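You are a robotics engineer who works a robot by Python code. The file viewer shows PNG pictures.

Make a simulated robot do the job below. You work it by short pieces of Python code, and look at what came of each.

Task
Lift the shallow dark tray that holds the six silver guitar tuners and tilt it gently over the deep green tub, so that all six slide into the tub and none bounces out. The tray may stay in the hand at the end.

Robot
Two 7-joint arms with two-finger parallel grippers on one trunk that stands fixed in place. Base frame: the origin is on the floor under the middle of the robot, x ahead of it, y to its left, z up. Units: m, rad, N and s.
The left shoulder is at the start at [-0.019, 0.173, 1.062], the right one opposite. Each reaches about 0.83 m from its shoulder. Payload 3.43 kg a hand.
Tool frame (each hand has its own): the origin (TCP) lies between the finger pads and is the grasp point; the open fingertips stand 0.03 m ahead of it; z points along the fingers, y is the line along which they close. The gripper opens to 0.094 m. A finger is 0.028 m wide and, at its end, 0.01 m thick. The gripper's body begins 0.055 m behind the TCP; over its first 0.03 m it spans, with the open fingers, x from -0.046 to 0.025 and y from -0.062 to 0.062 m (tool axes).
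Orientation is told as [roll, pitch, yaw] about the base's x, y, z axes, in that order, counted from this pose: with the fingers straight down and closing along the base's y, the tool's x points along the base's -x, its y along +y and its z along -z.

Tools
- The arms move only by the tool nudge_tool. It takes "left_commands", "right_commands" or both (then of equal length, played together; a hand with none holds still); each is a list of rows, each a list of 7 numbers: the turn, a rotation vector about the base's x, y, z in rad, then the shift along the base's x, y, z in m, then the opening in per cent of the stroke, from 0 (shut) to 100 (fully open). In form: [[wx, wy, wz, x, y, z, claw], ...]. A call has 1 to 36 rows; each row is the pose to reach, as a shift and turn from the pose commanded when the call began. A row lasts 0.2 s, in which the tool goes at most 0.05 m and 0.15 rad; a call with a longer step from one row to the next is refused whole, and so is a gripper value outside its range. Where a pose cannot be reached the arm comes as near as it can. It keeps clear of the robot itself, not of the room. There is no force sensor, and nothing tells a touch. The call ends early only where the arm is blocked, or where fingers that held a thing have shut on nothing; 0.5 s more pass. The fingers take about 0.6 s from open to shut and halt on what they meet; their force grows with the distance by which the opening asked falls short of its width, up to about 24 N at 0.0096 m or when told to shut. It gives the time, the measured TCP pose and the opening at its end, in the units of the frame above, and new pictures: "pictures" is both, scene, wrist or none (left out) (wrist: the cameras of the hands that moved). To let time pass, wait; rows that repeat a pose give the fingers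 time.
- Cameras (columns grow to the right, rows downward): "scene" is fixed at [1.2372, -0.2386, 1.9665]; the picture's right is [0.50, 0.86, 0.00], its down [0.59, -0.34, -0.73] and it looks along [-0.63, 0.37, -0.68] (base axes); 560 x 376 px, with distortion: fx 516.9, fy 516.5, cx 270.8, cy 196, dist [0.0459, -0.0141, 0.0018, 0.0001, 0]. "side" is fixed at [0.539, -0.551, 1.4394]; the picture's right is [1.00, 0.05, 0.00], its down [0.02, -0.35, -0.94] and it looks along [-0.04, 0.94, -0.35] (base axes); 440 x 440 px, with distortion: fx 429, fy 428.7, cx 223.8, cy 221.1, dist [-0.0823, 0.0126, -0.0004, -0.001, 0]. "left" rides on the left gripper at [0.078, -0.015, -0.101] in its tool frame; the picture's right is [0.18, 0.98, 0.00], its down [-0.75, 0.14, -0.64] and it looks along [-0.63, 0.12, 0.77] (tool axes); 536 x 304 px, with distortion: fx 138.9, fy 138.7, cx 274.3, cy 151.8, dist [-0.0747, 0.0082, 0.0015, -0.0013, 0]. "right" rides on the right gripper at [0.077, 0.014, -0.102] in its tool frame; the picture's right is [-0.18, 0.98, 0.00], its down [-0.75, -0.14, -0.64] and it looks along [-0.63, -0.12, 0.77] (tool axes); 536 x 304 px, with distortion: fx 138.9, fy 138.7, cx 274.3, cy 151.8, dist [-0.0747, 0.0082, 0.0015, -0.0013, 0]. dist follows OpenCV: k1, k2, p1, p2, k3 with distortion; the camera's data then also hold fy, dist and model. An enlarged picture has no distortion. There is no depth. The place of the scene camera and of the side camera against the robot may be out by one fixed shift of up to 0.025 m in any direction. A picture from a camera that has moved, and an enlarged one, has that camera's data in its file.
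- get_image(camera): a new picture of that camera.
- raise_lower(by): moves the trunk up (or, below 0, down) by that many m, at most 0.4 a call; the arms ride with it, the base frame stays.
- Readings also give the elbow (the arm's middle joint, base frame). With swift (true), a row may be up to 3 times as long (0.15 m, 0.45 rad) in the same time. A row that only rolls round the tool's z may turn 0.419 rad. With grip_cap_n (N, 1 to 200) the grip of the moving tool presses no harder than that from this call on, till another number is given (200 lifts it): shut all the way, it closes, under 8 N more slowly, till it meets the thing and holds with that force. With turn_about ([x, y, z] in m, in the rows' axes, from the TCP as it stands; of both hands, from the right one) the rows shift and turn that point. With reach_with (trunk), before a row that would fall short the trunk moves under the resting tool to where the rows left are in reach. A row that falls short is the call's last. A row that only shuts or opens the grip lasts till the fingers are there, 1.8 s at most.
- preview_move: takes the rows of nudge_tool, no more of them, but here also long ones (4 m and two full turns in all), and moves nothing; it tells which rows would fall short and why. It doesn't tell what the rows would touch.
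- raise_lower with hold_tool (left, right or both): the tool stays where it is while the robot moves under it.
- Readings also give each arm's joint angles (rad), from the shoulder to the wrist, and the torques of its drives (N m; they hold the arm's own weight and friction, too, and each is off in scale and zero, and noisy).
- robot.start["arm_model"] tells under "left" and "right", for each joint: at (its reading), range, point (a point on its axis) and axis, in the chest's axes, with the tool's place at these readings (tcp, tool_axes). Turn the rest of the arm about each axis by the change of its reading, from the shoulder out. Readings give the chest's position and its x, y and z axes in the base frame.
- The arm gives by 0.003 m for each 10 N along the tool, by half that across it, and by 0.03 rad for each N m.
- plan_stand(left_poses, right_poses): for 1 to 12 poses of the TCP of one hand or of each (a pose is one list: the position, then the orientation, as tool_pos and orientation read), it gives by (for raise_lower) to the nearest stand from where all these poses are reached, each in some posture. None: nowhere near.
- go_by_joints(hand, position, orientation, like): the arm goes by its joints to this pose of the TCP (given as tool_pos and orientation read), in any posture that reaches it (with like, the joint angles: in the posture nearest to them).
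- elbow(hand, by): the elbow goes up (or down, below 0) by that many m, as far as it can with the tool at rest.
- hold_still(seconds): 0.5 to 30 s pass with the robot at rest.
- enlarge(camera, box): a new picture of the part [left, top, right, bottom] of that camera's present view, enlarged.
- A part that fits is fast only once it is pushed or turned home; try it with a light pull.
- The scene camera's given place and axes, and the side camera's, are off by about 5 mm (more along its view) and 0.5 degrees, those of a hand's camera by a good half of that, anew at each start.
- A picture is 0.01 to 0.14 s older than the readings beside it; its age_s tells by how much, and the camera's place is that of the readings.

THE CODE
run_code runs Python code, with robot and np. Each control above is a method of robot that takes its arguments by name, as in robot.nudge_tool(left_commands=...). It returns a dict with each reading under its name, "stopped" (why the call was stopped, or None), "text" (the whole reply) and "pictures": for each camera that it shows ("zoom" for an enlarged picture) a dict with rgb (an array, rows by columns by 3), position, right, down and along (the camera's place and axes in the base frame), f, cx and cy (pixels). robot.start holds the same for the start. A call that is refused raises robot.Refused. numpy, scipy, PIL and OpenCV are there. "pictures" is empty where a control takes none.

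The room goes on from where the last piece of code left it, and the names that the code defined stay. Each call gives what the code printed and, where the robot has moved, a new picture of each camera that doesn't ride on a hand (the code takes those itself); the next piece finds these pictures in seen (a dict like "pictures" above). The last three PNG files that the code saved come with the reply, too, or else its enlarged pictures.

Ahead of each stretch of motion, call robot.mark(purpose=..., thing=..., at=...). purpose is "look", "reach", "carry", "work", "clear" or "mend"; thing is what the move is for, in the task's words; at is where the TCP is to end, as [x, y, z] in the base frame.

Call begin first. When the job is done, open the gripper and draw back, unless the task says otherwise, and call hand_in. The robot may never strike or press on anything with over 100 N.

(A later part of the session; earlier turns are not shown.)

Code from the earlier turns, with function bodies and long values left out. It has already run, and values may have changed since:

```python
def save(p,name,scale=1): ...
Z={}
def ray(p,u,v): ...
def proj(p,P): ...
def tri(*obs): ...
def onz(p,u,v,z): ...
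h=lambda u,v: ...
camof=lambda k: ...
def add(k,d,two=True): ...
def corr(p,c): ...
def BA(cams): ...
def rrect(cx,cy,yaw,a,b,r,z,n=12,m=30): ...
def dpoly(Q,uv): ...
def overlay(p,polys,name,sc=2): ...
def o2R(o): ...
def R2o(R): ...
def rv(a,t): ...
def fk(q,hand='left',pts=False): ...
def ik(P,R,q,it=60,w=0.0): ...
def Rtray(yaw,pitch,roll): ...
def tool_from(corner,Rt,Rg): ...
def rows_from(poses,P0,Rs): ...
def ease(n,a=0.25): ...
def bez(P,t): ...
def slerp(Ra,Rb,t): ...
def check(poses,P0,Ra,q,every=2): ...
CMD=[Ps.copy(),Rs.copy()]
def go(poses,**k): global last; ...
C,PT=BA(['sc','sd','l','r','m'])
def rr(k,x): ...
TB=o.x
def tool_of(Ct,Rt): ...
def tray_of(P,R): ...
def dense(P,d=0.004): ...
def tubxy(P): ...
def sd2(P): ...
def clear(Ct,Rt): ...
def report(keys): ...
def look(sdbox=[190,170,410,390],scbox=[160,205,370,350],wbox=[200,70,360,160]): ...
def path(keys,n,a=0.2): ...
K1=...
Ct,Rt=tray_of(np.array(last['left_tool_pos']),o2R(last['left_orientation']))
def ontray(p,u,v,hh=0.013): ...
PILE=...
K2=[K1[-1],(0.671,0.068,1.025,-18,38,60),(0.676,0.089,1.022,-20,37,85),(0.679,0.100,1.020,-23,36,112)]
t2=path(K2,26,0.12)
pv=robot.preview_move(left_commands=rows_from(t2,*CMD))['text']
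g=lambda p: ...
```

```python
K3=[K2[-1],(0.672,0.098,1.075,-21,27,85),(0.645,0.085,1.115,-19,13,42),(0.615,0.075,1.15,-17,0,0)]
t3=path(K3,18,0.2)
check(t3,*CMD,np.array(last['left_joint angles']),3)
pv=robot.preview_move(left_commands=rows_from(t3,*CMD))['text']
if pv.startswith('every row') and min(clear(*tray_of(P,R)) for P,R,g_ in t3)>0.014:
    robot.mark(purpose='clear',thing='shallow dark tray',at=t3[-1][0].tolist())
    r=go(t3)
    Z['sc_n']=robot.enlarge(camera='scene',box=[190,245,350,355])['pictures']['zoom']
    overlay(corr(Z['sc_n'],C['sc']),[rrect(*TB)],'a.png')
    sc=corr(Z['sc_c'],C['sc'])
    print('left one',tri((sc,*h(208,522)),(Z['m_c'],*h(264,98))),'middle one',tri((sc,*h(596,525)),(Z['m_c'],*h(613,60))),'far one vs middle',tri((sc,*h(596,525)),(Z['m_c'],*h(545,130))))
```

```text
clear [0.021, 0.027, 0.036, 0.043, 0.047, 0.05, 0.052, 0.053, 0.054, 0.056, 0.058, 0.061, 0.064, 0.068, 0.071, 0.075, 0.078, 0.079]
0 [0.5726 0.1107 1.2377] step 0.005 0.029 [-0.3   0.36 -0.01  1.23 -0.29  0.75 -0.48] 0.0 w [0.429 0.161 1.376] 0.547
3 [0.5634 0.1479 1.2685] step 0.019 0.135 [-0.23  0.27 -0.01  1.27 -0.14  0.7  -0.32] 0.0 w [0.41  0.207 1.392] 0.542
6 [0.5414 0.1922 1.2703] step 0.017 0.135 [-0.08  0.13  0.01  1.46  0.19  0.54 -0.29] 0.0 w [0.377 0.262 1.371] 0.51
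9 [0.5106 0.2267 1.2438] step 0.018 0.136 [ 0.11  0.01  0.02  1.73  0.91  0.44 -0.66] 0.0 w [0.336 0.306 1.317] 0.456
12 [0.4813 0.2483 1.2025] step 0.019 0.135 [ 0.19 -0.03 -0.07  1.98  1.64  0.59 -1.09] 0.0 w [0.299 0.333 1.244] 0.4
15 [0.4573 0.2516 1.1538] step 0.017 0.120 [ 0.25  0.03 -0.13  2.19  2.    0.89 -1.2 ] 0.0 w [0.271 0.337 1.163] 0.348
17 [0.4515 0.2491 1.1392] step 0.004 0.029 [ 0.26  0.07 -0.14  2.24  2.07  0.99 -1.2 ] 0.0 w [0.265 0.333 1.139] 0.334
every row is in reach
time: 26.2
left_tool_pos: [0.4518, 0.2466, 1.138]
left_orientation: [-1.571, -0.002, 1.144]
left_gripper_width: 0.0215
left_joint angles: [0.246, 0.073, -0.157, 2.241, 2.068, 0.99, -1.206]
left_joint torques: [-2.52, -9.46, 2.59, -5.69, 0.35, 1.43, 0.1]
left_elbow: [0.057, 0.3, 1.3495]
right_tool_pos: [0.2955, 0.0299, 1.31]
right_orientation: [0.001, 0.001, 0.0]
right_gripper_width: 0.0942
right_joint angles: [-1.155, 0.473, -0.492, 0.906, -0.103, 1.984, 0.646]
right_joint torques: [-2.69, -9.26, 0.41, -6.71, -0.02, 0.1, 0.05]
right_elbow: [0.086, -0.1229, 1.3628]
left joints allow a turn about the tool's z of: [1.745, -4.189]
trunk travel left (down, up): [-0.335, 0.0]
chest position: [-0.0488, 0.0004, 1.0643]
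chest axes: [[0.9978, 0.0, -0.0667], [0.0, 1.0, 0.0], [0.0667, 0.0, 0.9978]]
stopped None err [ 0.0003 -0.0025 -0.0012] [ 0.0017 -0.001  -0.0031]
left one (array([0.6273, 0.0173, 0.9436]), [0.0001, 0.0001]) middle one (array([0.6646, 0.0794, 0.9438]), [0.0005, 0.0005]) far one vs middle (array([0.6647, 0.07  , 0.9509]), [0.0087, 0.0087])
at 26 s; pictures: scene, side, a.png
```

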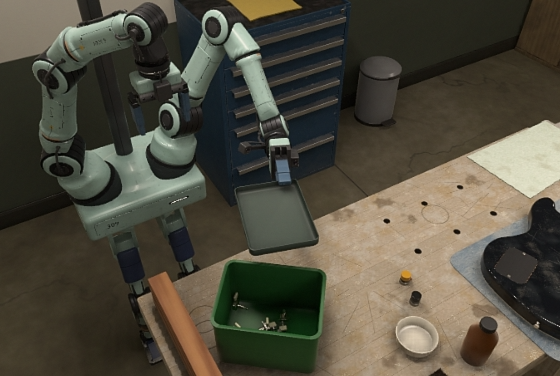

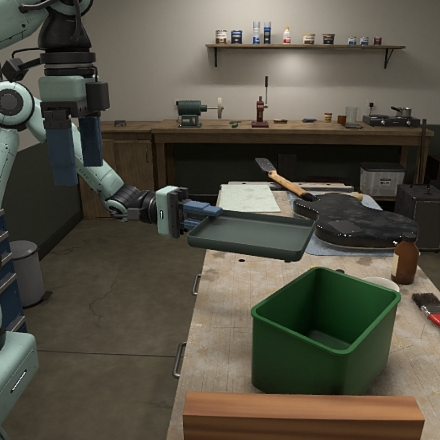

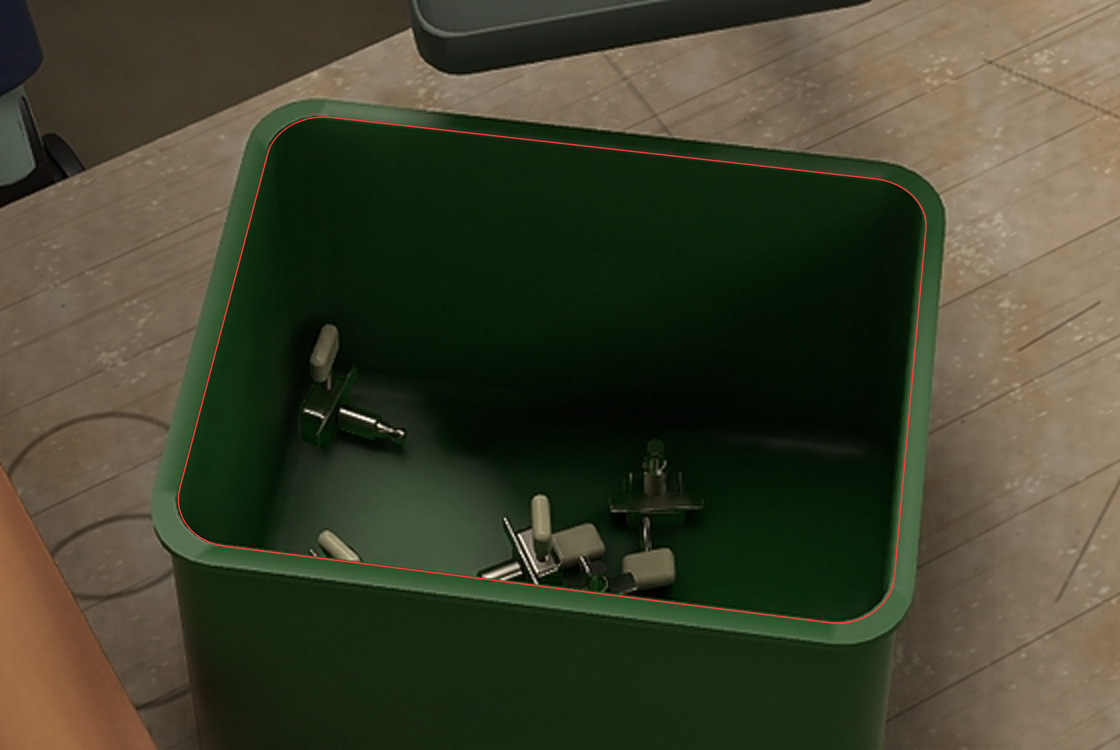

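Request:
hand_in()

```text
Handed in.
```

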